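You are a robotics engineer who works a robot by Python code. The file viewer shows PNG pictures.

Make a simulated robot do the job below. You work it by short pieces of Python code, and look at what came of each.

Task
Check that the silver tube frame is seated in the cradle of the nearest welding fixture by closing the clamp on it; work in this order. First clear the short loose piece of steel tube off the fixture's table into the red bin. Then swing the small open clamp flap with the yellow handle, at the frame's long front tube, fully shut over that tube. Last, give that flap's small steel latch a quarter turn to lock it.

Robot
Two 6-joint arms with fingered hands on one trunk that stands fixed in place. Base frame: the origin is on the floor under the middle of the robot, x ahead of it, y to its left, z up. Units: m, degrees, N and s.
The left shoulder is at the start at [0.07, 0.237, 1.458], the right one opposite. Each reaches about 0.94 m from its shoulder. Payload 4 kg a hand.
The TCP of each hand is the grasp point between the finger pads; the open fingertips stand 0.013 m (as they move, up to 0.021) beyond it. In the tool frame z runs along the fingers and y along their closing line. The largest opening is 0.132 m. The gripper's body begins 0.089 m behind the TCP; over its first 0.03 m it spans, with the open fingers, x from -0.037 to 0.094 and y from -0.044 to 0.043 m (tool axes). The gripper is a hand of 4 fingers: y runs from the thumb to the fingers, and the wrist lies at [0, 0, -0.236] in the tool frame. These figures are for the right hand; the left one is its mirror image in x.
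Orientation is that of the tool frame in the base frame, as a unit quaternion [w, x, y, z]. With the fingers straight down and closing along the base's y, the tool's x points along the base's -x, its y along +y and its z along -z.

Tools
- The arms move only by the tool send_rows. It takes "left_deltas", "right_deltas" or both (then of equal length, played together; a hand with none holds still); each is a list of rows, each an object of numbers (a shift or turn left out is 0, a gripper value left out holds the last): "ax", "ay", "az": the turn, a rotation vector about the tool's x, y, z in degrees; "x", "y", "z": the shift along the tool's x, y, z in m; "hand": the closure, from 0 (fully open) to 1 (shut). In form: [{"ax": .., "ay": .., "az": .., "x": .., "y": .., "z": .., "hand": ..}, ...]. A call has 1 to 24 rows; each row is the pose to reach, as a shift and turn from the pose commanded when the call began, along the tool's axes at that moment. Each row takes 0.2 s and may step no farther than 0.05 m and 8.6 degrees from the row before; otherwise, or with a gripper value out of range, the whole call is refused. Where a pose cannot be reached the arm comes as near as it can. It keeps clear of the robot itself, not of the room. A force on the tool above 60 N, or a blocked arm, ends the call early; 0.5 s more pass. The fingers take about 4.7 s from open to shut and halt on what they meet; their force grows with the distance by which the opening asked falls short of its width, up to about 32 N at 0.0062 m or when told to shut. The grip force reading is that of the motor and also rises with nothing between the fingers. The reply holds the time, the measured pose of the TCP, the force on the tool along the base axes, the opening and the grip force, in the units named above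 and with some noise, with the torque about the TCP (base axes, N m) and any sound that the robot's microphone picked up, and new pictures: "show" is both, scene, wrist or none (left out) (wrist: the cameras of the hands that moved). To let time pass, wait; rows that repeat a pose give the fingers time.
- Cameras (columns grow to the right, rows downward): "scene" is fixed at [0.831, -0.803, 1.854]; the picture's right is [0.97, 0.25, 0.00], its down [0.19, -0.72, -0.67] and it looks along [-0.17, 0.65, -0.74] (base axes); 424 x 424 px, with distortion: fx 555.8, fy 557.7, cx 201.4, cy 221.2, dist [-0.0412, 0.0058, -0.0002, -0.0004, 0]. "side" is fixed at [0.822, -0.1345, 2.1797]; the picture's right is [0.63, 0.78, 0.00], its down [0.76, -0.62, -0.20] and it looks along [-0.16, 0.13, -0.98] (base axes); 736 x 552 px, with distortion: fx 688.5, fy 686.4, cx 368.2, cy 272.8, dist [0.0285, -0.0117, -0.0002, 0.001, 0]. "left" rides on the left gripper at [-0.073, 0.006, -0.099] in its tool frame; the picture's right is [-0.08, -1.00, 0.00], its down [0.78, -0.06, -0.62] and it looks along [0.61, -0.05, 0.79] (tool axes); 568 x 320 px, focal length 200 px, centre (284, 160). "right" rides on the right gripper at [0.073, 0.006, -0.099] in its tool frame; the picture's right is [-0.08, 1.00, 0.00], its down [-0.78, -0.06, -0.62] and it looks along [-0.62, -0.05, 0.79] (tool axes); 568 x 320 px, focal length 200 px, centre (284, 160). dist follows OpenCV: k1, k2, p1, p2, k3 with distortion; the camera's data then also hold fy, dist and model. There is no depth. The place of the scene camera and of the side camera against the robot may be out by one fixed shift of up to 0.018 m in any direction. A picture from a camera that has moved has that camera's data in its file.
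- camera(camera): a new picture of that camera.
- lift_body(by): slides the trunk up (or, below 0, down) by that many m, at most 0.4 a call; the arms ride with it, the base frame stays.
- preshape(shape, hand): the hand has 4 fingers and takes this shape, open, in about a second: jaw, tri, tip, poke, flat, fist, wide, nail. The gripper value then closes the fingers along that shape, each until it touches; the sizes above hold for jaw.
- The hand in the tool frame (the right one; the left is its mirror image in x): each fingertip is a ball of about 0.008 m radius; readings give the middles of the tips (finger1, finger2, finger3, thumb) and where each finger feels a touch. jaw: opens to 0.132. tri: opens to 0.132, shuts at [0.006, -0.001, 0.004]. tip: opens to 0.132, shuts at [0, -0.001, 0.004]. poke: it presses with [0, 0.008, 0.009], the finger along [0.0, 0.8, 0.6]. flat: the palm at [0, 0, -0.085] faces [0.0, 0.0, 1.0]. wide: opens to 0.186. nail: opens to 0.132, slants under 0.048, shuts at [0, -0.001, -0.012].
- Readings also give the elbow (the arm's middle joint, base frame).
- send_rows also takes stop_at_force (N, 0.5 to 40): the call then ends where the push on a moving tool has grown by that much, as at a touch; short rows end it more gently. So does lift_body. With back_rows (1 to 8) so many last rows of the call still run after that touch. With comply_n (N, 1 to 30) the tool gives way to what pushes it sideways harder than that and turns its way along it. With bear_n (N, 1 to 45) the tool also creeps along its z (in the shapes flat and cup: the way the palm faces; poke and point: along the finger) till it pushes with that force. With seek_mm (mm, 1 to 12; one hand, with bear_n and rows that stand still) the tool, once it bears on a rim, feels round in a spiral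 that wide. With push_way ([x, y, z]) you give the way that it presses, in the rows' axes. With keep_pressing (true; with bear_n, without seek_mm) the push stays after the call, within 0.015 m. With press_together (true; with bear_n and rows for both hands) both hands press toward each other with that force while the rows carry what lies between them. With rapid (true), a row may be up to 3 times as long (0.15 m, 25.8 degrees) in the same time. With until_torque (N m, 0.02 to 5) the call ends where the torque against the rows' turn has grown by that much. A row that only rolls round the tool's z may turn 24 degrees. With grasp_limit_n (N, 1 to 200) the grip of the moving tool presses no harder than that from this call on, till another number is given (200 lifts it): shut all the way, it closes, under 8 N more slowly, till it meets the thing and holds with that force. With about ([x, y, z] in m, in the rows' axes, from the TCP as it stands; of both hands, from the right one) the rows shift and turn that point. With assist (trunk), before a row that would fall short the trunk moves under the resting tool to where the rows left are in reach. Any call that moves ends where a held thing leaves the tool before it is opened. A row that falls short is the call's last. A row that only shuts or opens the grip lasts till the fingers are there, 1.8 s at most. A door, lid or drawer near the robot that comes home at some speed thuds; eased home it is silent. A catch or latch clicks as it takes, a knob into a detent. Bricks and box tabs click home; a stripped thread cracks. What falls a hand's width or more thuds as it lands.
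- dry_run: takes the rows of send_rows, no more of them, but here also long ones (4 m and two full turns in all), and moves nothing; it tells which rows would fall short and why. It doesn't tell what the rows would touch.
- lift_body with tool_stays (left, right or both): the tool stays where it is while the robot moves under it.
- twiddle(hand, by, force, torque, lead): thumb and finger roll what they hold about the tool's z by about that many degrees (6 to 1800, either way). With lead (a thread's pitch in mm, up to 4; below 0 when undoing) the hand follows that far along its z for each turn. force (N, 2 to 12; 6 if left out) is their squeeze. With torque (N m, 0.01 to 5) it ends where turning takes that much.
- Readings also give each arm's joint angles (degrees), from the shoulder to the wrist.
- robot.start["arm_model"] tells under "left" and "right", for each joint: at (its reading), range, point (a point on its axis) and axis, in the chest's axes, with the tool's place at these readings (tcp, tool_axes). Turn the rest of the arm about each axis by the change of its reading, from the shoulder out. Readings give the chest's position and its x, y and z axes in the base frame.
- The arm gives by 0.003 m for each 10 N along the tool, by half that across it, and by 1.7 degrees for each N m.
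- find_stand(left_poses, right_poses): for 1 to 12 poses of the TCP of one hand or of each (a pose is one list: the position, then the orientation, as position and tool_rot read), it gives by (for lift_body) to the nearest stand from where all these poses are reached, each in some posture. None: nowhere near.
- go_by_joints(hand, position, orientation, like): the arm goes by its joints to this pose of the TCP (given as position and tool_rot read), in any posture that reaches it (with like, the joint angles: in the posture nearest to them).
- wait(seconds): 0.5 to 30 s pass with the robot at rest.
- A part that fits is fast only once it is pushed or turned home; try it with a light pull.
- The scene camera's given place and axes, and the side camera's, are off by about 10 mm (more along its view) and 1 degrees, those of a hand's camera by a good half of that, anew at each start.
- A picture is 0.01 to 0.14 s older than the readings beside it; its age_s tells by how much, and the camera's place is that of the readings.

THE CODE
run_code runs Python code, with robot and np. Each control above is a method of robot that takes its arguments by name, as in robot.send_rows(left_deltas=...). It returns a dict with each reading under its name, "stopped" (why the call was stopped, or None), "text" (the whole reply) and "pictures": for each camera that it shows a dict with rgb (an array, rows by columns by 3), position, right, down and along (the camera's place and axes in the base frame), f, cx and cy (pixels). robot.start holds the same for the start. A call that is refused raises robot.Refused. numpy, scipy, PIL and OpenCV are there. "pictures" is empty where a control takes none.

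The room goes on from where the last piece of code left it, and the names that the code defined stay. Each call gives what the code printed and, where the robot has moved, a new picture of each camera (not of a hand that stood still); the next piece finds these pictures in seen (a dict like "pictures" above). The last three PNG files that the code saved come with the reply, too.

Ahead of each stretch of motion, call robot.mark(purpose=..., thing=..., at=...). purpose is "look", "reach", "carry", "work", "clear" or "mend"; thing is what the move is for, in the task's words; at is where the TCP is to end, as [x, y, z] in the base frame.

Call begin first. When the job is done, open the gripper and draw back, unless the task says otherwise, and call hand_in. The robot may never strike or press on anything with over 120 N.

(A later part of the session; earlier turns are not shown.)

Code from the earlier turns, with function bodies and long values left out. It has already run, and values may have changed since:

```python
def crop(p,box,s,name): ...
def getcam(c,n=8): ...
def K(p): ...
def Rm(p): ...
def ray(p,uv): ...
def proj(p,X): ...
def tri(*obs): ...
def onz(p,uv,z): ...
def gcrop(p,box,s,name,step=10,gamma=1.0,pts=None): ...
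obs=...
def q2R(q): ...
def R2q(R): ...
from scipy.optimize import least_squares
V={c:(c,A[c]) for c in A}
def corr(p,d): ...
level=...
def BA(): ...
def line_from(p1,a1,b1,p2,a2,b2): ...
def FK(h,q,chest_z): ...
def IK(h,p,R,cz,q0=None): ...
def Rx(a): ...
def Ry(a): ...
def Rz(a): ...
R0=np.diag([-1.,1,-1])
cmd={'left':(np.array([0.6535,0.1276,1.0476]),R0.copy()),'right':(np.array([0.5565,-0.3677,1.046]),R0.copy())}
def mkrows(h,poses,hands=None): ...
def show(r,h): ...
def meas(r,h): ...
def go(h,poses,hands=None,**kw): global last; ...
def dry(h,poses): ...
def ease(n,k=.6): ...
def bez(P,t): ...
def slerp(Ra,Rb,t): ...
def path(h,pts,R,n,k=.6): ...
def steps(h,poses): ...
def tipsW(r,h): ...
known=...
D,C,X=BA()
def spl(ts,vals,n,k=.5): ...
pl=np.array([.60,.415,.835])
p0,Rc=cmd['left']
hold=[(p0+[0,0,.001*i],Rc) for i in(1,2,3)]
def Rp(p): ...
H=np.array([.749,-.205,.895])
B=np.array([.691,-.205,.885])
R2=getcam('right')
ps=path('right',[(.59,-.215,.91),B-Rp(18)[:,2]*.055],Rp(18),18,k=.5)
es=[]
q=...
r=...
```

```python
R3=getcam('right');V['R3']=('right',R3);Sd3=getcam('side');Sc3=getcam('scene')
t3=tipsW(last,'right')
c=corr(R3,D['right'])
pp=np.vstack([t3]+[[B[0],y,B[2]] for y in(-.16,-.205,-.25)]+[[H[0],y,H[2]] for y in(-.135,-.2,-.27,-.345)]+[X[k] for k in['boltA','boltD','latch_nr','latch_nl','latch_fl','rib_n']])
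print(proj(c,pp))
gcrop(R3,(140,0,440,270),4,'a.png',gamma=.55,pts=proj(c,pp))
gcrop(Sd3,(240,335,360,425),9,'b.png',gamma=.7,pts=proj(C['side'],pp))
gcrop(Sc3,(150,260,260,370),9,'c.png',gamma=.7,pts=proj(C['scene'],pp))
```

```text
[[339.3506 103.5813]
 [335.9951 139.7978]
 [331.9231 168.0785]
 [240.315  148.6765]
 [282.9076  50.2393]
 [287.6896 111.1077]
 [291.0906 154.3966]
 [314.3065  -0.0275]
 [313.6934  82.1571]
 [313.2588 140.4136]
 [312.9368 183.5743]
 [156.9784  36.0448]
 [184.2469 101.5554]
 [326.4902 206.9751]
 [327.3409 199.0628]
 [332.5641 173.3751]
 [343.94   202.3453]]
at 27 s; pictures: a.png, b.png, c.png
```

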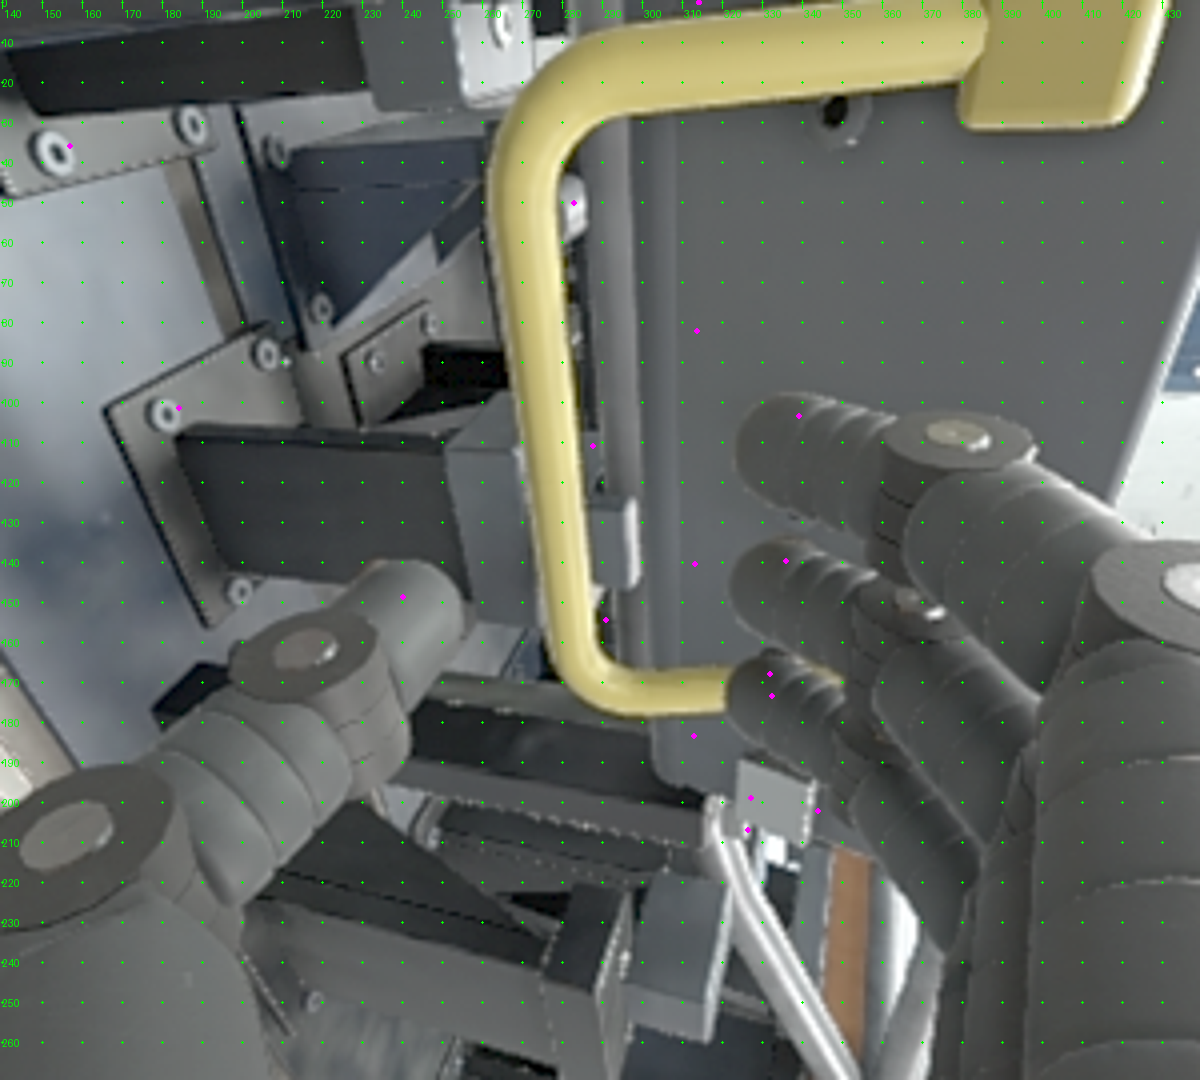

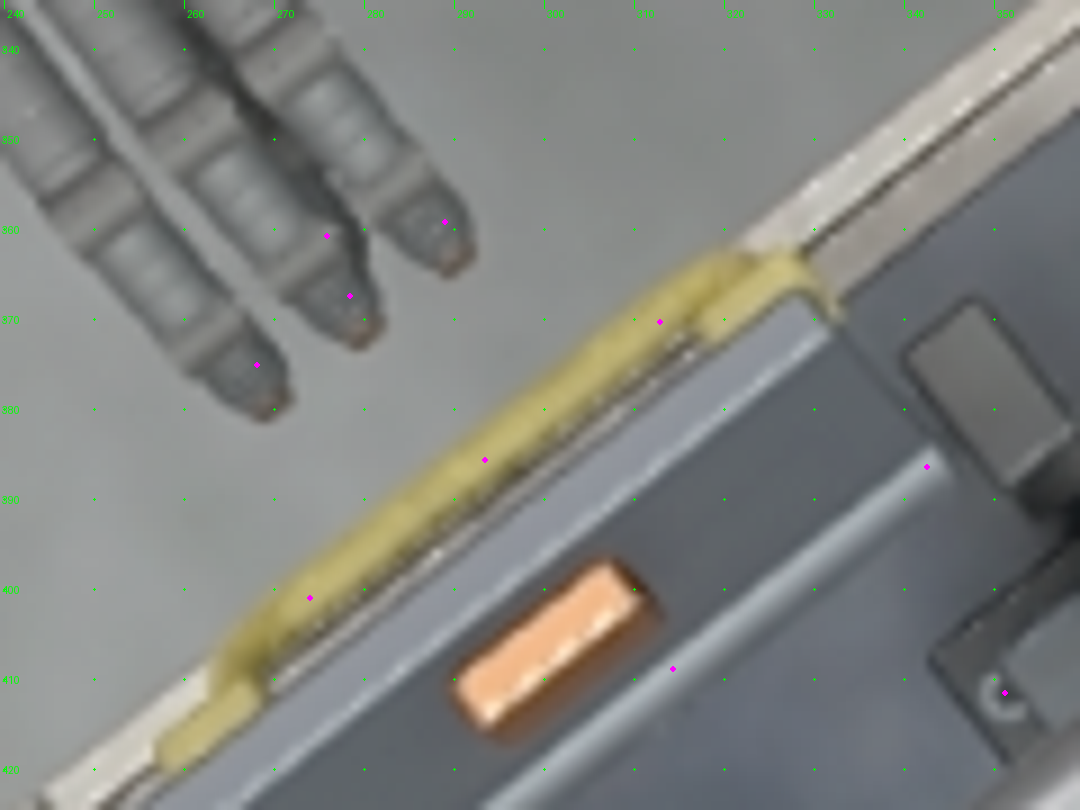

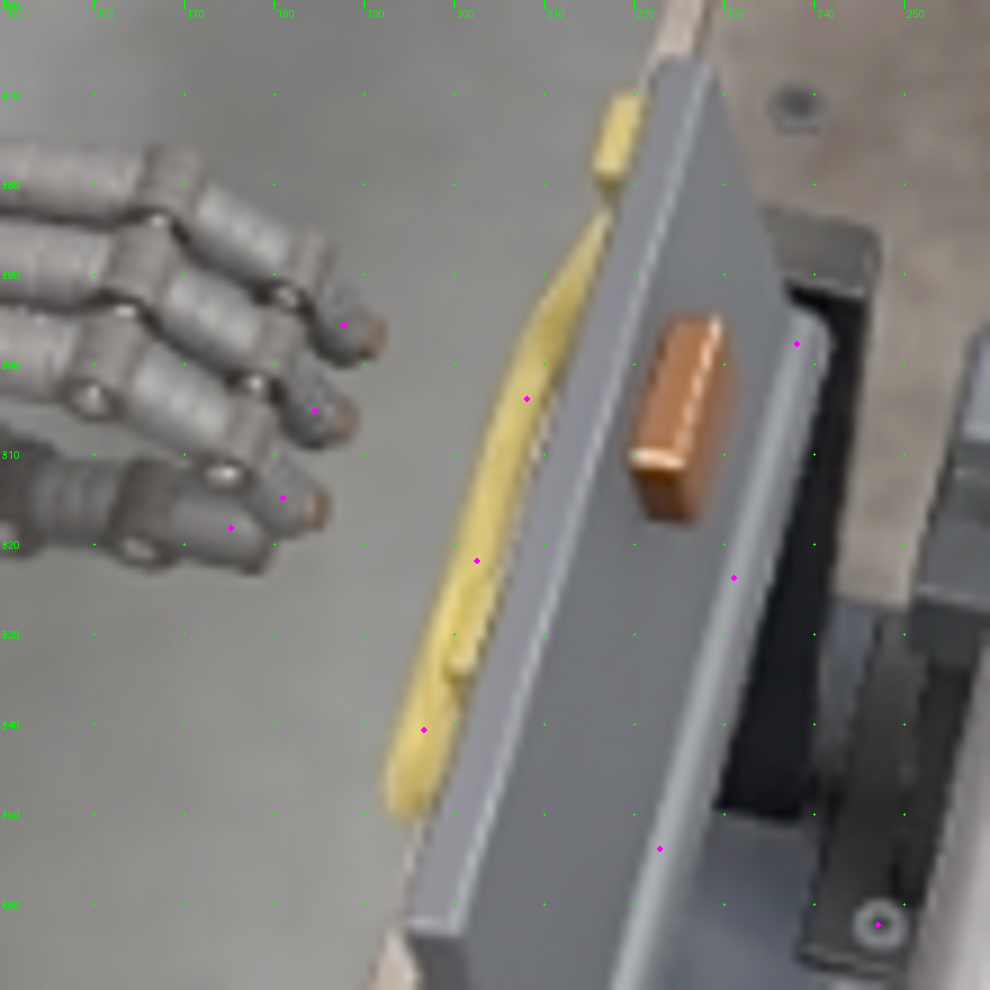

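```python
obs['boltA']['R3']=(153.3,37.6);obs['boltD']['R3']=(181.2,102.8);obs['boltB']['R3']=(187.5,30.8)
obs['boltE']=dict(side=(337.7,465.9),R3=(206.3,88));obs['boltF']=dict(right=(304,139.3),R1=(319.4,250.8),R3=(199.8,147.2))
level[1]+=['boltE','boltF']
for k in('hand_r','hand_l'):obs.pop(k,None)
known+=[('R3',t3[0],(337.5,111.5)),('R3',t3[1],(334,145.5)),('R3',t3[2],(331.5,172)),('R3',t3[3],(243,152)),
 ('scene',t3[0],(188,296.2)),('scene',t3[1],(184.8,305.6)),('scene',t3[2],(181.7,315.5)),('side',t3[0],(288,360)),('side',t3[1],(277.8,368.2)),('side',t3[2],(267.3,376.3))]
D,C,X=BA()
def fitline(ob,x0,r=None):
    # ob: (view,uv,side) side 0 centre, +-1 tangent
    def f(x):
        a=np.array([x[0],-.205,x[1]]);u=np.array([-.005,1,0]);rr=[]
        for v,uv,s in ob:
            o,d=ray(C[v],uv);n=np.cross(d,u);n/=np.linalg.norm(n);dist=(a-o)@n
            rr.append((abs(dist)-r if s else dist)*1000)
        return rr
    s=least_squares(f,x0,x_scale=.01);return s.x,s.fun.round(1)
print(fitline([('R3',(271,60),0),('R3',(276.8,110),0),('R3',(281.7,150),0),('side',(312,369.7),0),('side',(292.7,384.7),0),('side',(273.3,400.1),0),('right',(365,152.6),0),('right',(390,151),0)],[.69,.88]))
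for rr in(.006,.007,.008):
  print(rr,fitline([('R3',(298,40),1),('R3',(299.5,100),1),('R3',(302,180),1),('side',(345.2,387),1),('side',(250.5,465.8),1),('scene',(241.7,298),1),('scene',(215.2,389),1),('right',(320,179.3),1),('right',(380,176.4),1)],[.749,.895],rr))
gcrop(R2,(230,230,420,320),6,'a.png',gamma=.6)
```

```text
scene [ 0.0021 -0.0094 -0.0003] [-0.1717 -0.4874  0.5196]
side [ 0.0085 -0.0063  0.0137] [0.1905 0.4021 0.2756]
left [-0.0024  0.0014 -0.0087] [-0.1382 -0.2006 -0.3486]
right [-0.001  -0.0004  0.0026] [ 0.4306  0.3949 -0.1906]
h1 [0.7093 0.1145 0.6516] [0.0006 0.0007 0.0016] [0.4 0.5 0.2 0.3 0. ]
h2 [0.7099 0.2598 0.6513] [0.0008 0.0013 0.0016] [0.4 0.1 0.1 0.2]
h0 [ 0.7097 -0.0306  0.6518] [0.0009 0.001  0.0011] [0.5 0.3 0.2]
platecorner [ 0.6914 -0.0527  0.6576] [0.0008 0.0009 0.001 ] [0.2 0.1 0.2]
h3 [0.849  0.2191 0.6514] [0.0012 0.0014 0.0017] [0.1 0.1]
bolt1 [0.8599 0.2984 0.6742] [0.0013 0.0018 0.0024] [0.1 0.1]
boltA [ 0.7889 -0.155   0.6707] [0.0009 0.0006 0.0012] [0.2 0.1 0.1 0.1]
boltB [ 0.8589 -0.155   0.6705] [0.0011 0.0009 0.0012] [0.4 0.3 0.5]
boltC [ 0.8595 -0.0668  0.6706] [0.0011 0.0011 0.0014] [0.2 0.1]
boltD [ 0.7895 -0.2469  0.6707] [0.001  0.0006 0.001 ] [0.2 0.1 0.5 0.2]
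bolt2 [0.8593 0.3982 0.6743] [0.0013 0.0021 0.0026] [0.2 0.1]
bolt3 [0.8595 0.4984 0.674 ] [0.0015 0.0023 0.0027] [0.5 0.2]
tubeend [0.7499 0.1494 0.6623] [0.0007 0.0011 0.0025] [0.6 0.3 0.3 0.1]
bin_fr [0.8376 0.3449 0.7935] [0.0012 0.0022 0.0032] [0.2 0.1]
bin_fl [0.838  0.4908 0.7932] [0.0014 0.0026 0.0033] [0.2 0.1]
bin_nl [0.6077 0.4878 0.7776] [0.0013 0.003  0.0036] [0.2 0.2 0.1]
bin_nr [0.6079 0.3478 0.7729] [0.0013 0.0023 0.0038] [0.1 0.3 0.3]
bin_nrb [0.6228 0.3486 0.6528] [0.0015 0.0027 0.0047] [1.  0.4 0.5]
flap_tr_in [ 0.7226 -0.3475  0.9872] [0.0009 0.0007 0.001 ] [0.3 0.1 0.3]
flap_tr_out [ 0.7121 -0.348   0.9837] [0.0009 0.0006 0.0011] [0.2 0.3 0.3]
flap_tl_in [ 0.7218 -0.1315  0.9874] [0.001  0.0011 0.0015] [0.5 0.3]
flap_tl_out [ 0.7111 -0.1314  0.9844] [0.0011 0.0012 0.0017] [0.6 0.4]
latch_nr [ 0.7381 -0.3795  0.9155] [0.0009 0.0007 0.0012] [0.2 0.  0.2]
latch_nl [ 0.7379 -0.3611  0.9159] [0.0009 0.0007 0.0012] [0.  0.3 0.2]
latch_fr [ 0.7939 -0.3791  0.916 ] [0.001  0.0007 0.0012] [0.1 0.3 0.3]
latch_fl [ 0.7939 -0.361   0.9161] [0.001  0.0007 0.0012] [0.1 0.2 0.3]
rib_n [ 0.7451 -0.37    0.9393] [0.001  0.0007 0.0012] [0.2 0.3 0.4]
rib_f [ 0.7918 -0.37    0.94  ] [0.0011 0.0007 0.0012] [0.4 0.5 0.1]
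tubefar [0.749 0.209 0.662] [0.0008 0.0017 0.0025] [0.7 0.4 0.6 0.1]
hinge_l [ 0.7489 -0.1311  0.8944] [0.0009 0.0011 0.0025] [0.2 0.2]
chan_nr [0.806  0.0765 0.8781] [0.001  0.0016 0.0029] [0.2 0.2]
chan_nl [0.8074 0.1492 0.8963] [0.0013 0.0019 0.0031] [0.9 0.4]
pad_r [ 0.7403 -0.2277  0.9802] [0.0011 0.001  0.0023] [0.5 0.3]
pad_l [ 0.7385 -0.1912  0.9782] [0.0009 0.001  0.0022] [0. 0.]
foot_r [ 0.7022 -0.2808  0.9653] [0.0009 0.0009 0.0012] [0.5 0.3 1.1]
post_l [ 0.762  -0.123   0.9012] [0.0009 0.0011 0.0025] [0.2 0.2]
boltE [ 0.8587 -0.2465  0.6704] [0.0013 0.0009 0.0013] [0.1 0.1]
boltF [ 0.789  -0.3349  0.6704] [0.0013 0.0008 0.0011] [0.4 0.4 0.2]
[array([ 0.8, -1.2]), array([-0.1, -0.4]), array([-0.5, -0.8]), array([-0.2, -0.5]), array([-1.1,  0.8]), array([-1.4,  0.9]), array([-1.2,  1. ]), array([0.6, 0. ]), array([-2. ,  4.7]), array([-0.5,  3.4]), array([-1.7,  2.9]), array([4. , 3.9]), array([-1.3,  0.4]), array([-1.8, -1.3]), array([-1.3, -1.4]), array([-2.2, -1. ]), array([0.3, 0.9]), array([1.3, 0.9]), array([0.8, 0. ]), array([-0.5,  0.9]), array([ 0.3, -0.1]), array([ 0. , -0.2]), array([ 0.1, -4.5]), array([ 0.6, -2.4]), array([-0.8, -0.7]), array([-4.8,  0.3]), array([ 0. , -0.5]), array([ 0.1, -0.3]), array([-0.4, -0.6]), array([ 0.7, -0.3]), array([ 0.4, -0.2]), array([ 0.5, -0.6])]
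(array([0.6877, 0.8784]), array([-0.1,  0.1, -0. , -0.6,  0.1,  0.4,  0.2, -0.1]))
0.006 (array([0.7466, 0.8864]), array([-2. , -1.1,  0.2, -0.3,  2.1,  3.2, -3. ,  2.8,  1.2]))
0.007 (array([0.7458, 0.888 ]), array([-1.8, -0.9,  0.4, -0.4,  2. ,  3.1, -3.1,  2.3,  0.7]))
0.008 (array([0.745 , 0.8895]), array([-1.5, -0.6,  0.6, -0.5,  1.9,  3. , -3.2,  1.8,  0.2]))
at 27 s; pictures: a.png
```

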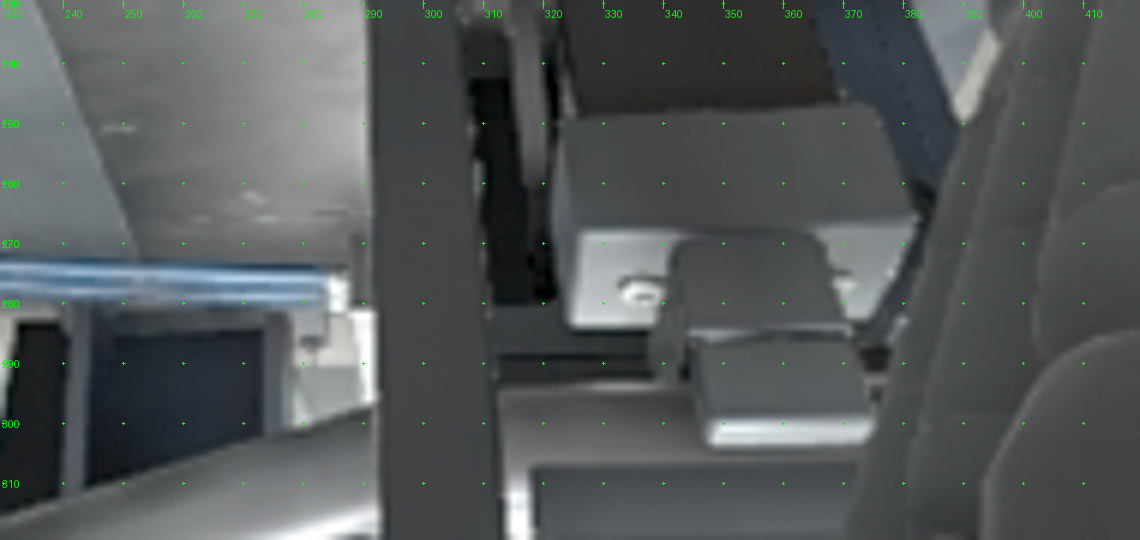

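```python
B=np.array([.6877,-.206,.8784]);H=np.array([.748,-.206,.8885])
off=np.array([0,-.0015,.003])
ph=B-Rp(18)@off
robot.mark(purpose='reach',thing='yellow handle of the clamp flap',at=ph.tolist())
ps=path('right',[ph],Rp(18),6)
r=go('right',ps+[ps[-1]],[.68,.68,.70,.72,.75,.78,1.0],grasp_limit_n=10)
```

```text
time_s: 30.4
right_position: [0.6859, -0.2064, 0.8825]
right_tool_rot: [0.416, 0.571, 0.571, 0.417]
right_contact_force: [1.3, 0.8, 0.0]
right_torque: [-0.02, -0.03, 0.02]
right_grip_width: 0.0062
right_grip_force: 10.6
right_shape: jaw
right_fingertips: [[0.0232, 0.0091, 0.0047], [-0.0007, 0.009, 0.0062], [-0.0225, 0.0101, 0.0062], [-0.0001, -0.0148, 0.0025]]
right_touch: [[0.0225, 0.0022, 0.0049], [0.0, 0.0026, 0.0048], [-0.0232, 0.0022, 0.0056], [-0.0001, -0.0082, 0.0049]]
right_joint angles: [2.8, -5.4, 0.0, 99.3, -3.7, -29.9, -1.7]
right_elbow: [0.1185, -0.2024, 0.9124]
right joints allow a turn about the tool's z of: [170.0, -170.0]
trunk travel left (down, up): [-0.75, 0.19]
chest position: [0.0013, -0.0005, 1.2661]
stopped None err [ 0.0006 -0.0004  0.0017] [ 0.0656 -0.2157  0.0477]
at 30 s; pictures: scene, right, side
```

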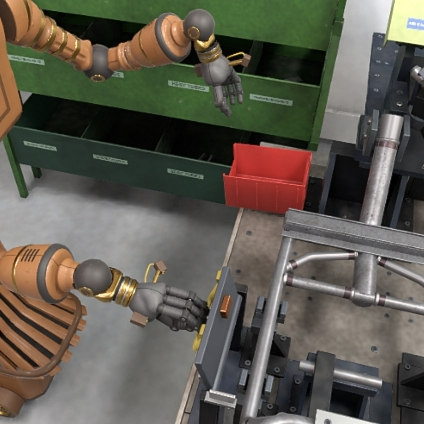

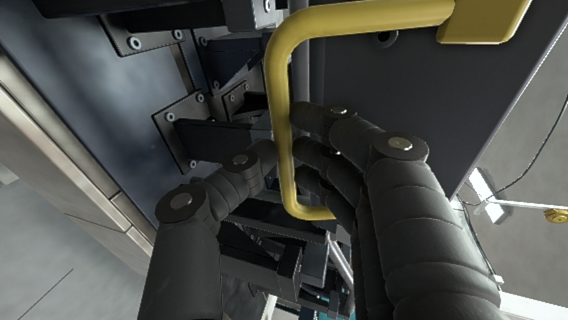

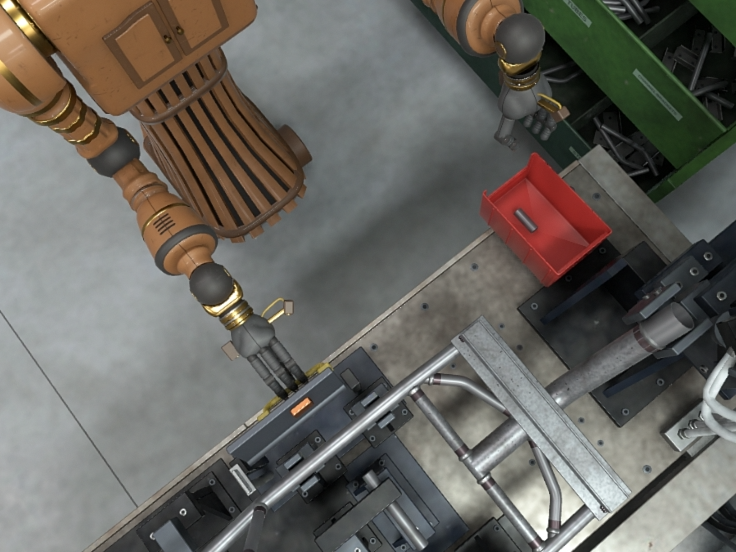

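```python
off=np.array([0,-.002,.004]);Bc=cmd['right'][0]+Rp(18)@off
def arc(a,Hh=H):
    p=18+(76-18)*a/107.5;b=Hh+Ry(a)@(Bc-Hh);return (b-Rp(p)@off,Rp(p))
robot.mark(purpose='work',thing='clamp flap with the yellow handle',at=arc(107.5)[0].tolist())
ps=[arc(a) for a in 62*ease(12,.4)];steps('right',ps)
r=go('right',ps)
```

```text
max step 0.00671555874367052 3.329629629629624
time_s: 33.2
right_position: [0.7079, -0.2058, 0.9436]
right_tool_rot: [0.235, 0.665, 0.669, 0.237]
right_contact_force: [0.8, 2.4, 1.0]
right_torque: [0.0, 0.05, 0.03]
right_grip_width: 0.008
right_grip_force: 9.4
right_shape: jaw
right_fingertips: [[0.0232, 0.0094, 0.0048], [-0.0003, 0.0095, 0.006], [-0.0234, 0.01, 0.0049], [-0.0001, -0.0127, 0.0025]]
right_touch: [[0.0229, 0.0039, 0.0057], [0.0007, 0.0042, 0.0062], [-0.0228, 0.0038, 0.0063], [-0.0005, -0.0067, 0.0038]]
right_joint angles: [26.8, -4.9, 0.0, 97.3, -4.6, -85.2, -0.9]
right_elbow: [0.2568, -0.2083, 0.9638]
right joints allow a turn about the tool's z of: [170.0, -170.0]
trunk travel left (down, up): [-0.75, 0.19]
chest position: [-0.0001, -0.0003, 1.266]
stopped None err [-0.0016  0.0002  0.0033] [ 0.046  -0.4211  0.3592]
at 33 s; pictures: scene, right, side
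```

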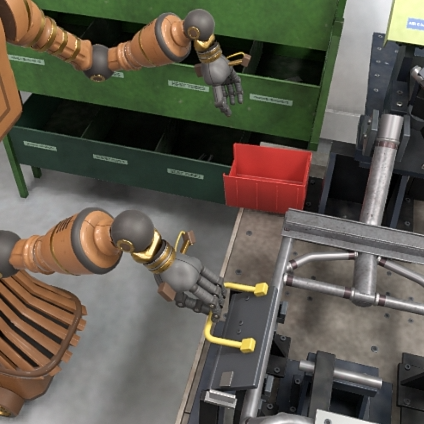

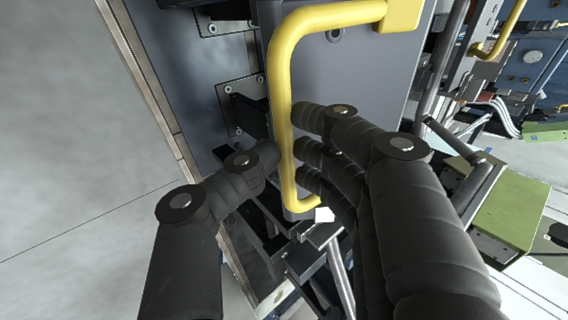

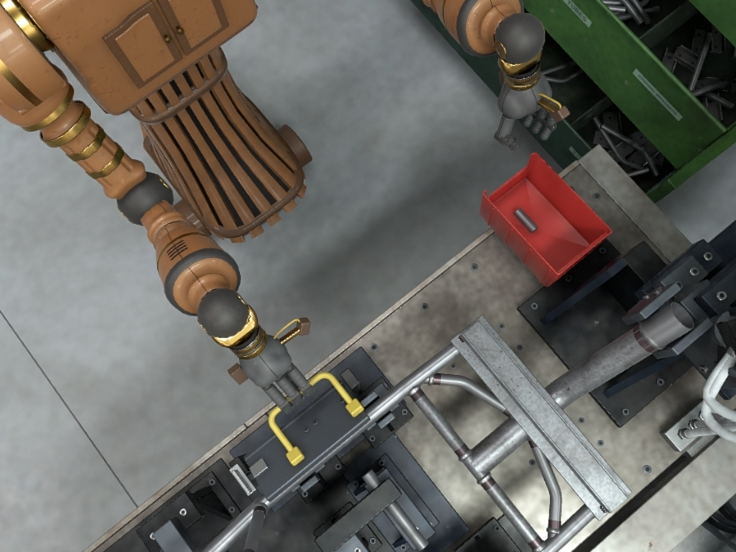

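```python
Sd4=getcam('side');Sc4=getcam('scene');R4=getcam('right')
fl=np.array([X[k] for k in['flap_tr_in','flap_tr_out','flap_tl_in','flap_tl_out']])
pp=H+(fl-H)@Ry(62).T
print(proj(C['side'],pp),proj(C['scene'],pp))
gcrop(Sd4,(220,365,390,520),6,'a.png',gamma=.6,pts=proj(C['side'],pp))
gcrop(Sc4,(190,270,300,420),7,'b.png',gamma=.6,pts=proj(C['scene'],pp))
gcrop(R4,(230,0,430,270),4,'c.png',gamma=.55,pts=proj(corr(R4,D['right']),[[H[0],y,H[2]] for y in(-.135,-.2,-.27,-.345)]))
```

```text
[[268.6888 500.5488]
 [264.8645 497.3581]
 [369.1486 418.1858]
 [366.3695 414.6072]] [[256.2225 384.9165]
 [251.9774 382.0538]
 [277.0234 286.2445]
 [273.6792 283.0021]]
at 33 s; pictures: a.png, b.png, c.png
```

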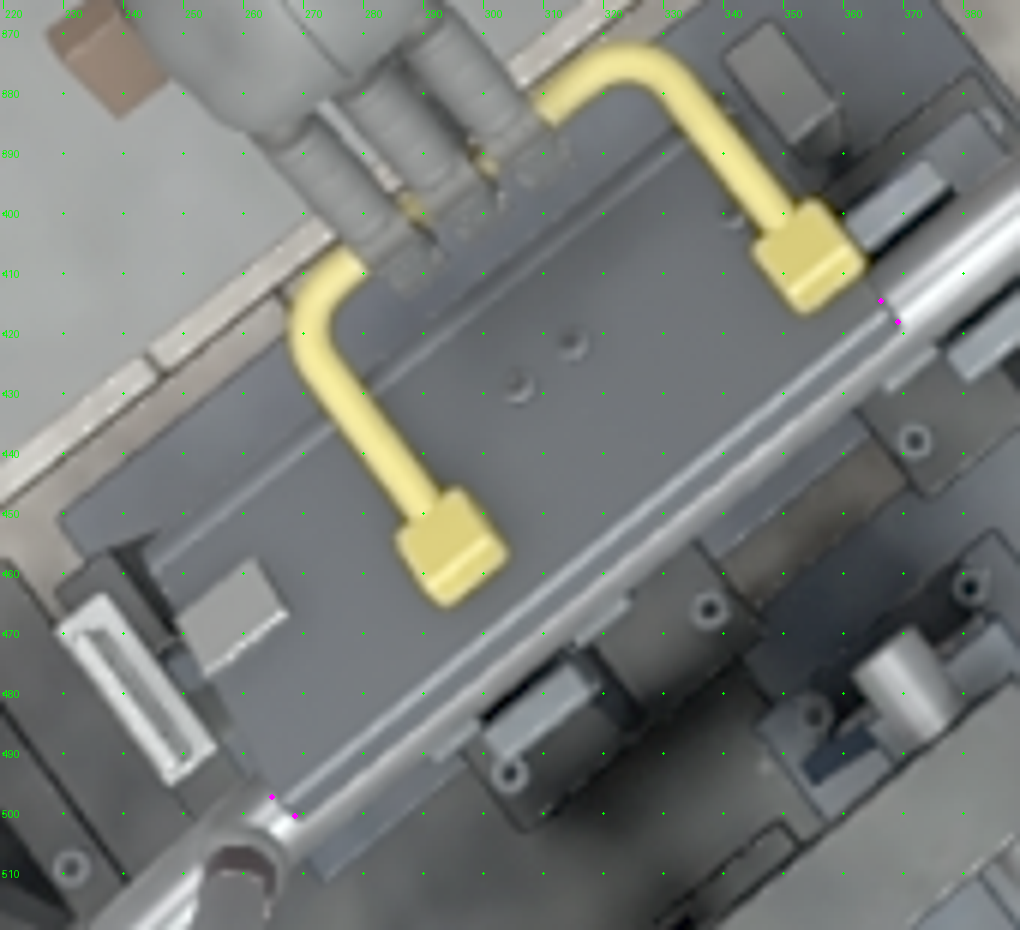

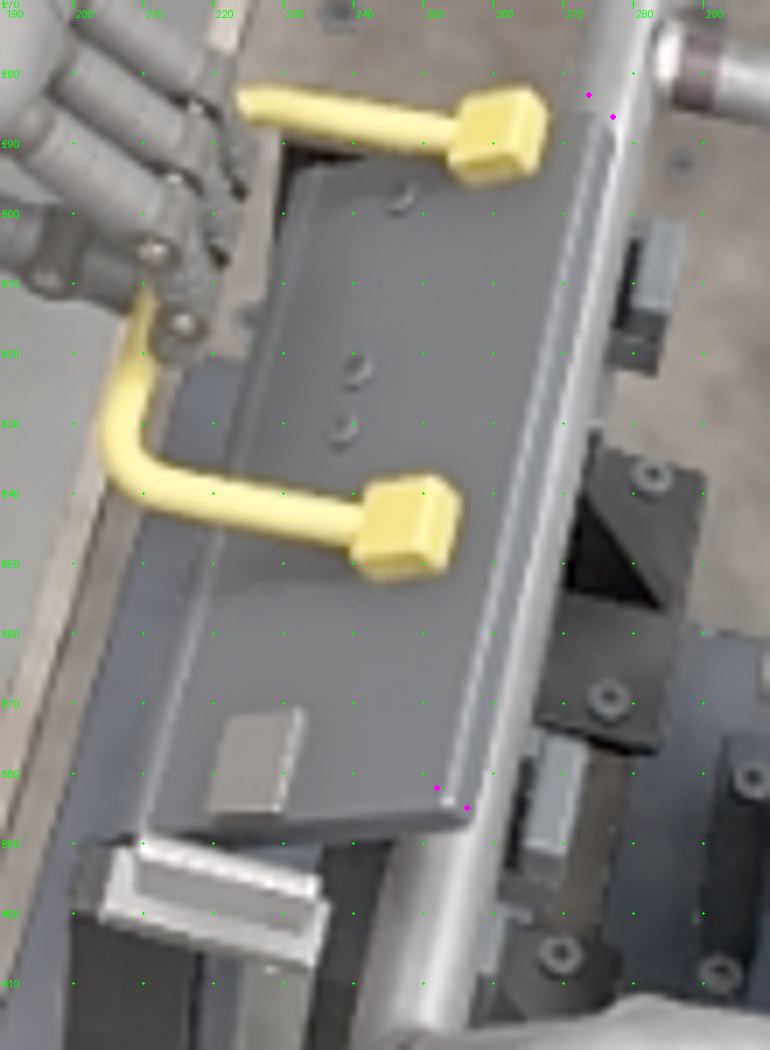

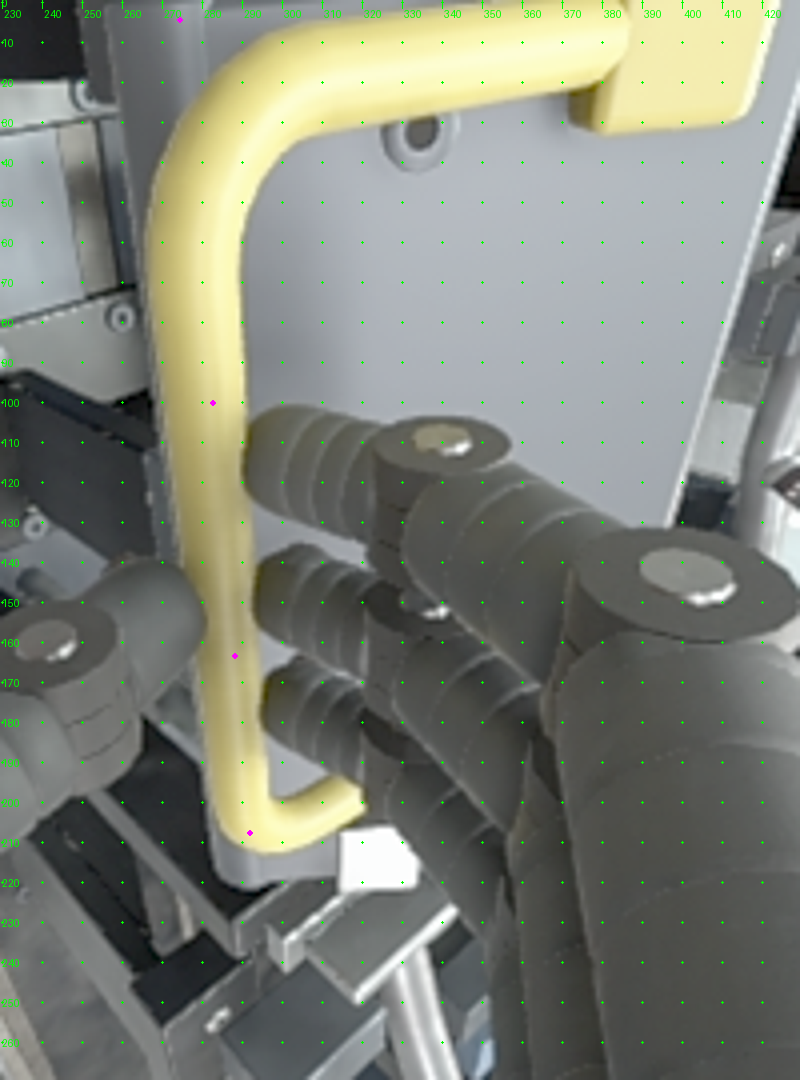

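```python
C['R4']=corr(R4,D['right'])
b1=fitline([('R4',(277.5,60),0),('R4',(279.8,100),0),('R4',(288.3,185),0),('side',(313,380.5),0),('side',(277,410),0)],[.71,.94]);print(b1)
ob4={'flap_tr_out':dict(scene=(253.2,384.2),side=(266.6,497.6)),'flap_tr_in':dict(scene=(256.7,387)),'flap_tl_out':dict(scene=(274,285.7),side=(366.7,415)),'flap_tl_in':dict(scene=(277.2,288.8),side=(369,418))}
def f(x):
    Hh=np.array([x[0],0,x[1]]);rr=[]
    for k,o in ob4.items():
        P=Hh+Ry(x[2])@(X[k]-Hh)
        for c,uv in o.items(): rr+=list((proj(C[c],P)[0]-uv)/.6)
    P=Hh+Ry(x[2])@(B-Hh);rr+=list((P[[0,2]]-b1[0])/.0008)
    return rr
s=least_squares(f,[.748,.8885,62],x_scale=[.01,.01,5]);print(s.x,s.fun.round(1),np.sqrt(np.diag(np.linalg.inv(s.jac.T@s.jac))))
m=fl.mean(0);print('open angle',np.degrees(np.arctan2(m[2]-s.x[1],m[0]-s.x[0])))
```

```text
(array([0.7107, 0.937 ]), array([-0.6,  0.3,  0.3,  0.3, -0.3]))
[ 0.7441  0.8902 66.2062] [-1.1  0.1 -0.8 -0.  -0.5  0.3  0.1 -0.4  0.5  0.6 -0.2 -0.   0.9  1.1 -0.1  0. ] [0.0006 0.0007 0.6634]
open angle 105.89757522854083
at 33 s; pictures: none, as the robot has not moved
```

```python
H2=np.array([.7448,-.206,.8895]);p1=18+58*62/107.5
B1=np.array([.7107,-.206,.937]);off2=Rp(p1).T@(B1-cmd['right'][0]);print(off2)
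def arc2(a):
    p=p1+(76-p1)*min(a,42)/42;b=H2+Ry(a)@(B1-H2);return (b-Rp(p)@off2,Rp(p))
robot.mark(purpose='work',thing='clamp flap with the yellow handle',at=arc2(42)[0].tolist())
ps=[arc2(a) for a in[4,9,14,19,24,28.5,32.5,35.5,38,40,41.5,43,44.5,46,47.5,49]];steps('right',ps)
r=go('right',ps,stop_at_force=6)
```

```text
[ 0.     -0.0011  0.0033]
max step 0.005278529550305848 2.9224806201550426
time_s: 36.2
right_position: [0.7478, -0.205, 0.9548]
right_tool_rot: [0.091, 0.7, 0.703, 0.09]
right_contact_force: [-0.4, 0.3, 1.2]
right_torque: [-0.05, 0.02, -0.01]
right_grip_width: 0.0064
right_grip_force: 9.7
right_shape: jaw
right_fingertips: [[0.0222, 0.0086, 0.0045], [0.0002, 0.0076, 0.0052], [-0.022, 0.0077, 0.0055], [0.0003, -0.0154, 0.0044]]
right_touch: [[0.0219, 0.0019, 0.0047], [-0.0005, 0.0014, 0.0043], [-0.0231, 0.0023, 0.0048], [-0.0001, -0.0086, 0.0041]]
right_joint angles: [50.6, -3.4, 0.0, 65.0, -2.8, -100.9, 1.3]
right_elbow: [0.3667, -0.2136, 1.0623]
right joints allow a turn about the tool's z of: [170.0, -170.0]
trunk travel left (down, up): [-0.75, 0.19]
chest position: [-0.0003, -0.0007, 1.2659]
heard: thud
stopped in row 12 (right hand): the force on the tool changed by as much as was asked; the commanded pose now lies on the row's line, as far along as the tool got
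stopped stopped in row 12 (right hand): the force on the tool changed by as much as was asked; the commanded pose now lies on the row's line, as far along as the tool got err [-0.0108  0.001   0.0049] [-0.11   -0.7022  0.2313]
at 36 s; pictures: scene, right, side
```

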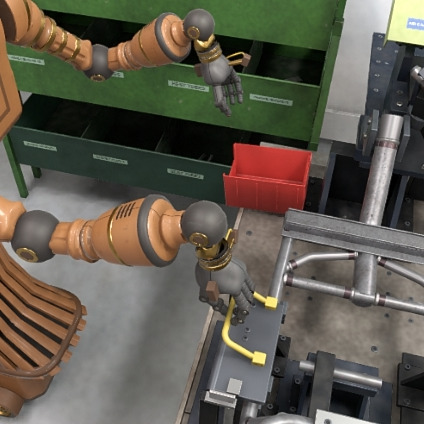

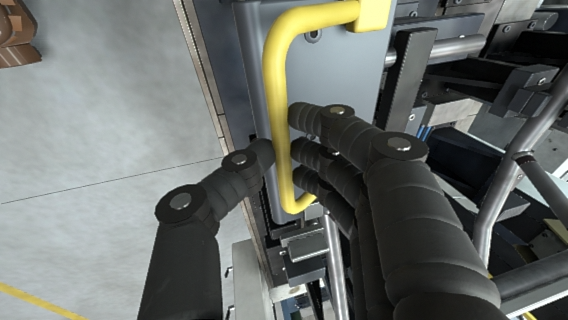

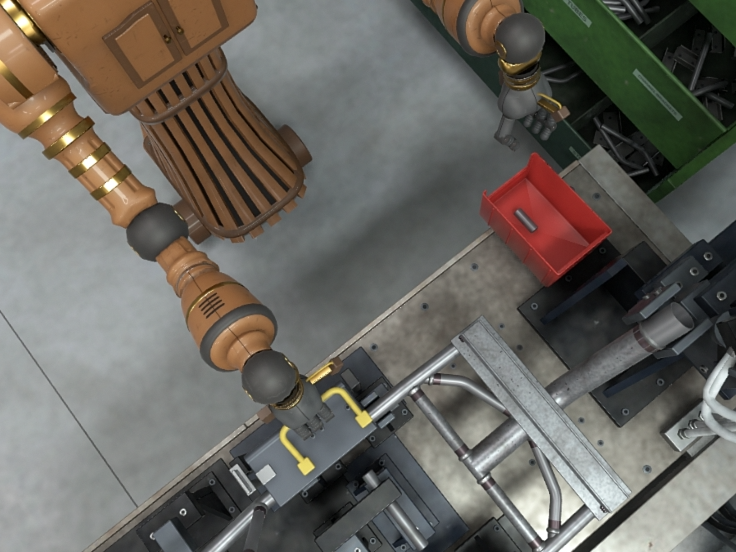

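```python
Sd5=getcam('side');Sc5=getcam('scene');R5=getcam('right');C['R5']=corr(R5,D['right'])
Hh=np.array([.7441,0,.8902]);pp=Hh+(fl-Hh)@Ry(106).T;print(pp)
lp=np.array([X[k] for k in['latch_nr','latch_nl','latch_fr','latch_fl','rib_n','rib_f']])
gcrop(Sd5,(215,400,400,530),6,'a.png',gamma=.6,pts=proj(C['side'],pp))
gcrop(Sc5,(190,290,300,424),8,'b.png',gamma=.6,pts=proj(C['scene'],pp))
gcrop(R5,(255,195,365,275),10,'c.png',gamma=.55,pts=proj(C['R5'],lp))
def ony(p,uv,y):
    o,d=ray(p,uv);return o+d*(y-o[1])/d[1]
print('post',[ony(C['scene'],uv,-.376) for uv in[(224,412),(233.8,412),(228,408),(223.3,420),(233,420)]])
```

```text
[[ 0.8433 -0.3475  0.8841]
 [ 0.8428 -0.348   0.8952]
 [ 0.8437 -0.1315  0.8848]
 [ 0.8438 -0.1314  0.8959]]
post [array([ 0.7758, -0.376 ,  0.8789]), array([ 0.7936, -0.376 ,  0.8896]), array([ 0.7823, -0.376 ,  0.9002]), array([ 0.7761, -0.376 ,  0.8427]), array([ 0.7941, -0.376 ,  0.854 ])]
at 36 s; pictures: a.png, b.png, c.png
```

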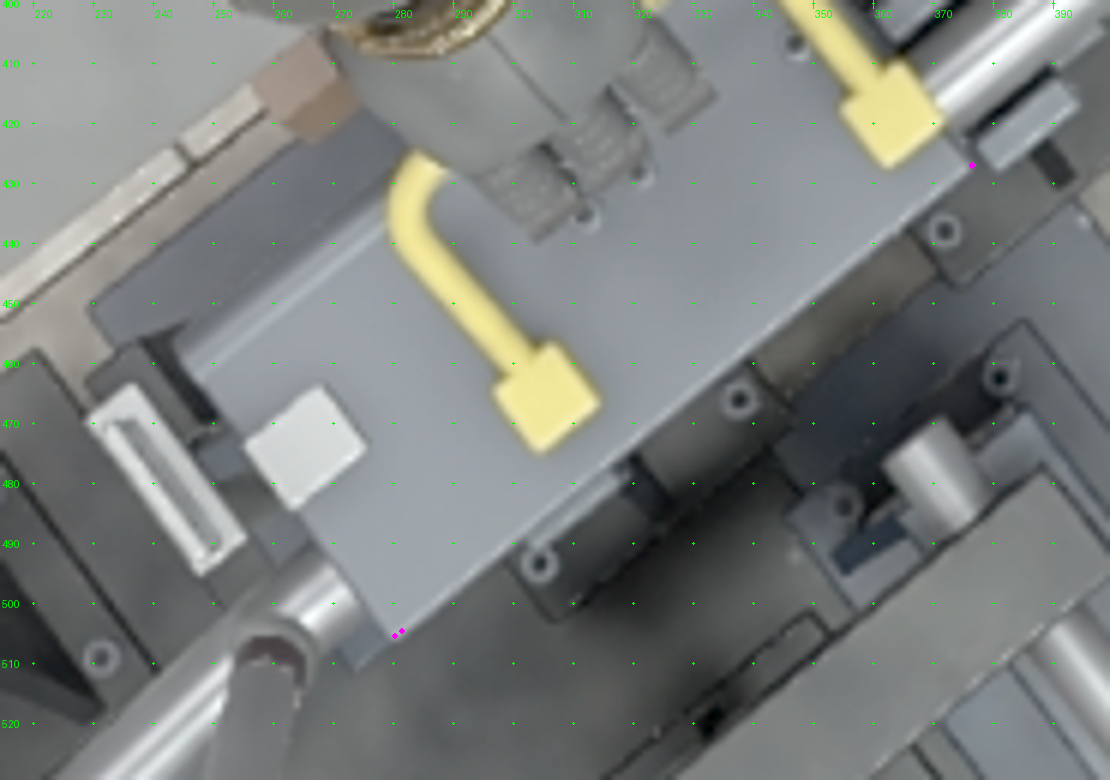

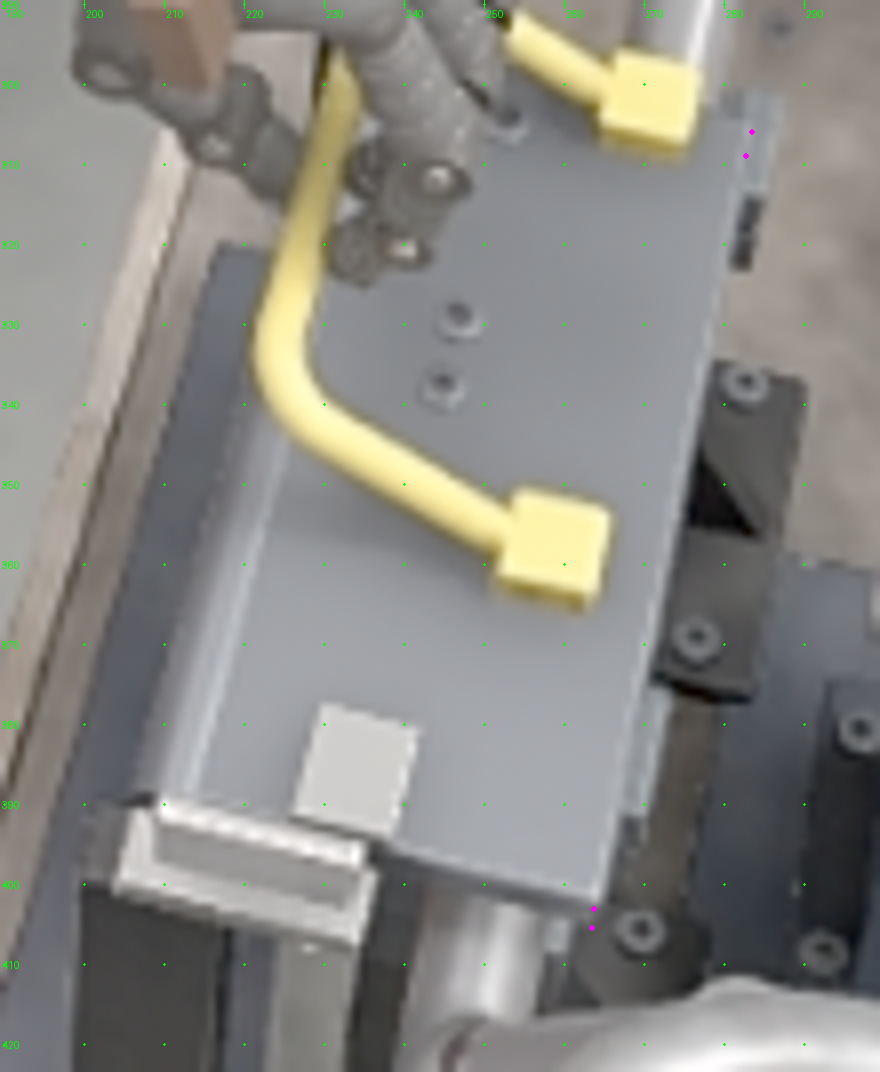

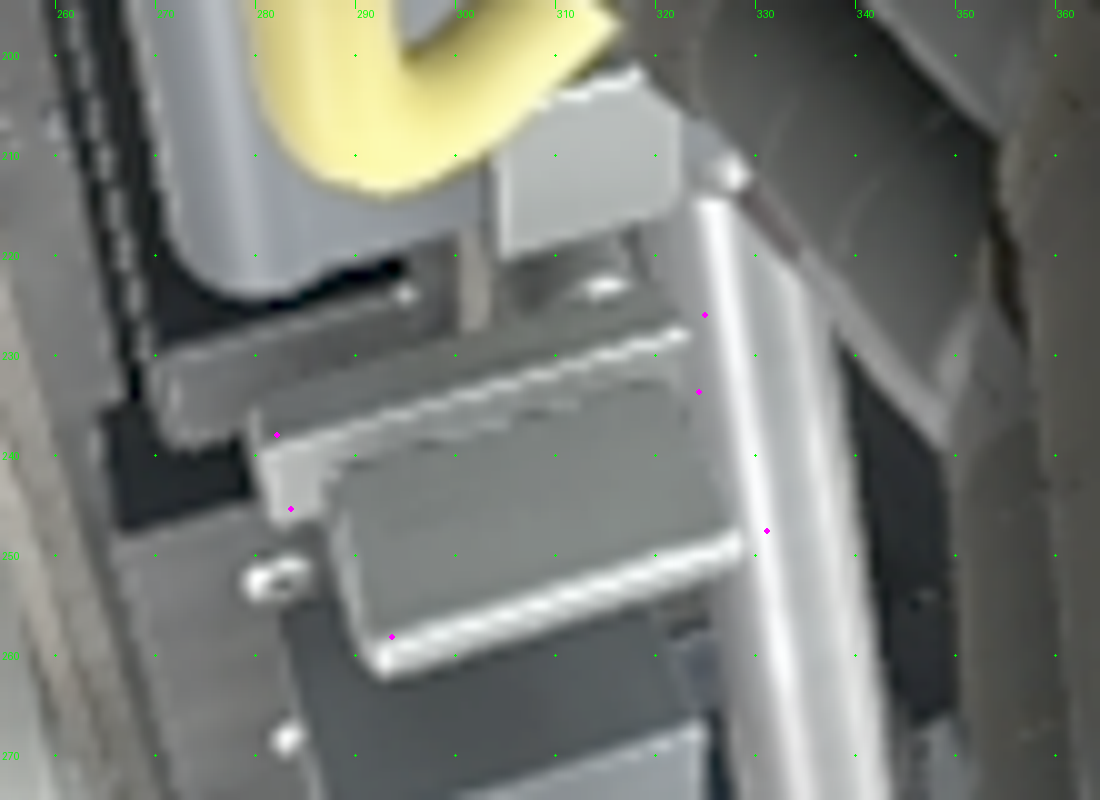

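```python
V['R5']=('right',R5)
obs['latch_nl']['R5']=(280.2,239.4);obs['latch_nr']['R5']=(281.7,247);obs['latch_fl']['R5']=(323.2,227.5);obs['rib_n']['R5']=(292,260.6);obs['rib_f']['R5']=(329,249)
obs['st_nr']=dict(side=(255.3,474.2),scene=(226.3,391.5),R5=(304.6,220.2));obs['st_nl']=dict(side=(268,463.5),scene=(229.8,377.3))
obs['st_fl']=dict(side=(275.6,473.8),scene=(241.8,380.3));obs['st_fr']=dict(side=(263.3,484.2),scene=(238.5,394.3),R5=(323,215.3))
level.append(['st_nr','st_nl']);level.append(['st_fr','st_fl'])
import io,contextlib
with contextlib.redirect_stdout(io.StringIO()): D,C,X=BA()
for k in X:
    if k[:3] in('st_','lat','rib'): print(k,X[k],[np.round(proj(C[c],X[k])[0]-uv,1) for c,uv in obs[k].items()])
print('bar underside',ony(C['R5'],(280,235),X['latch_nl'][1]))
```

```text
latch_nr [ 0.7361 -0.3791  0.9173] [array([-0.1, -0.3]), array([-0.1, -0.1]), array([-0.2,  0. ]), array([ 0.2, -0.1])]
latch_nl [ 0.7359 -0.3606  0.9175] [array([-0.1, -0. ]), array([ 0.1, -0.3]), array([-0.3, -0.1]), array([0.3, 0. ])]
latch_fr [ 0.7918 -0.3787  0.9176] [array([0.2, 0. ]), array([-0.2,  0. ]), array([ 0.2, -0.1])]
latch_fl [ 0.7916 -0.3608  0.9177] [array([-0. , -0.1]), array([ 0.1, -0.3]), array([-0.4, -0.1]), array([ 0.2, -0. ])]
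rib_n [ 0.743  -0.3697  0.9414] [array([-0.2, -0.1]), array([ 0.1, -0.1]), array([-0.5,  0.5]), array([-0. , -0.2])]
rib_f [ 0.7894 -0.3696  0.9414] [array([0. , 0.2]), array([ 0.1, -0.8]), array([-0.1, -0.1]), array([0.3, 0.1])]
st_nr [ 0.7706 -0.3489  0.9083] [array([-0.4, -0.2]), array([-0.1, -0. ]), array([ 0.3, -0.1])]
st_nl [ 0.7708 -0.3203  0.9084] [array([-0., -0.]), array([0., 0.])]
st_fl [ 0.7933 -0.3204  0.9087] [array([-0. ,  0.1]), array([-0. , -0.1])]
st_fr [ 0.7938 -0.3481  0.9089] [array([-0.1,  0.3]), array([ 0.4, -0.2]), array([-0.3, -0. ])]
bar underside [ 0.7367 -0.3606  0.9117]
at 36 s; pictures: none, as the robot has not moved
```

```python
PV=np.array([.783,-.3697,.9315]);Rl=Rx(10.5)@Ry(-9)@R0;offl=np.array([0,-.0015,.0045])
def lat(a):
    R=Rz(-a)@Rl;return (PV+Rz(-a)@np.array([-.0195,0,0])-R@offl,R)
cmd['right']=(arc2(41.3)[0]*.5+cmd['right'][0]*.5,Rp(75.6))
p0,Rc=cmd['right'];prel=lat(0)[0]+np.array([-.002,-.002,.038])
robot.mark(purpose='clear',thing='yellow handle of the clamp flap',at=(p0-Rc[:,2]*.03).tolist())
ps=[(p0,Rc)]+[(p0-Rc[:,2]*d,Rc) for d in(.006,.017,.03)]
r=go('right',ps,.77)
if not r['stopped']:
    robot.mark(purpose='reach',thing="flap's small steel latch",at=lat(0)[0].tolist())
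    ps=path('right',[(.738,-.23,1.005),(.755,-.372,1.01),prel],Rl,15,k=.5);steps('right',ps)
    q=r['right_joint angles'];es=[]
    for p,R in ps:
        q,e=IK('right',p,R,1.267,q);es.append(e)
    print(max(es))
    if max(es)<3: r=go('right',ps)
```

```text
time_s: 38.4
right_position: [0.7416, -0.2053, 0.9809]
right_tool_rot: [0.091, 0.7, 0.703, 0.09]
right_contact_force: [0.1, -0.5, -0.4]
right_torque: [0.02, -0.02, -0.03]
right_grip_width: 0.0308
right_grip_force: 0.0
right_shape: jaw
right_fingertips: [[0.0225, 0.0222, 0.0046], [0.0005, 0.0233, 0.0047], [-0.0227, 0.0228, 0.0053], [-0.0006, -0.0251, 0.0027]]
right_joint angles: [51.3, -3.4, 0.0, 68.3, -2.8, -105.0, 1.1]
right_elbow: [0.3674, -0.2187, 1.0656]
right joints allow a turn about the tool's z of: [170.0, -170.0]
trunk travel left (down, up): [-0.75, 0.19]
chest position: [0.0002, 0.0006, 1.2666]
stopped None err [-0.0002  0.0002 -0.0012] [-0.1108 -0.3022  0.2309]
max step 0.01929764976942505 7.366018357657194
6.91895993430751e-12
time_s: 41.9
right_position: [0.7596, -0.3711, 0.9734]
right_tool_rot: [0.079, 0.008, 0.993, 0.092]
right_contact_force: [0.2, 0.4, 0.4]
right_torque: [0.02, 0.02, 0.03]
right_grip_width: 0.0308
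right_grip_force: 0.0
right_shape: jaw
right_fingertips: [[0.0225, 0.0222, 0.0046], [0.0005, 0.0233, 0.0047], [-0.0227, 0.0228, 0.0053], [-0.0006, -0.0251, 0.0027]]
right_joint angles: [63.7, 16.1, 0.0, 40.8, 19.6, -98.3, -99.2]
right_elbow: [0.3918, -0.3358, 1.143]
right joints allow a turn about the tool's z of: [270.0, -70.0]
trunk travel left (down, up): [-0.75, 0.19]
chest position: [0.0004, 0.0006, 1.2666]
stopped None err [-0.0012 -0.0001 -0.0007] [ 0.0926 -0.0886 -0.0952]
at 42 s; pictures: scene, right, side
```

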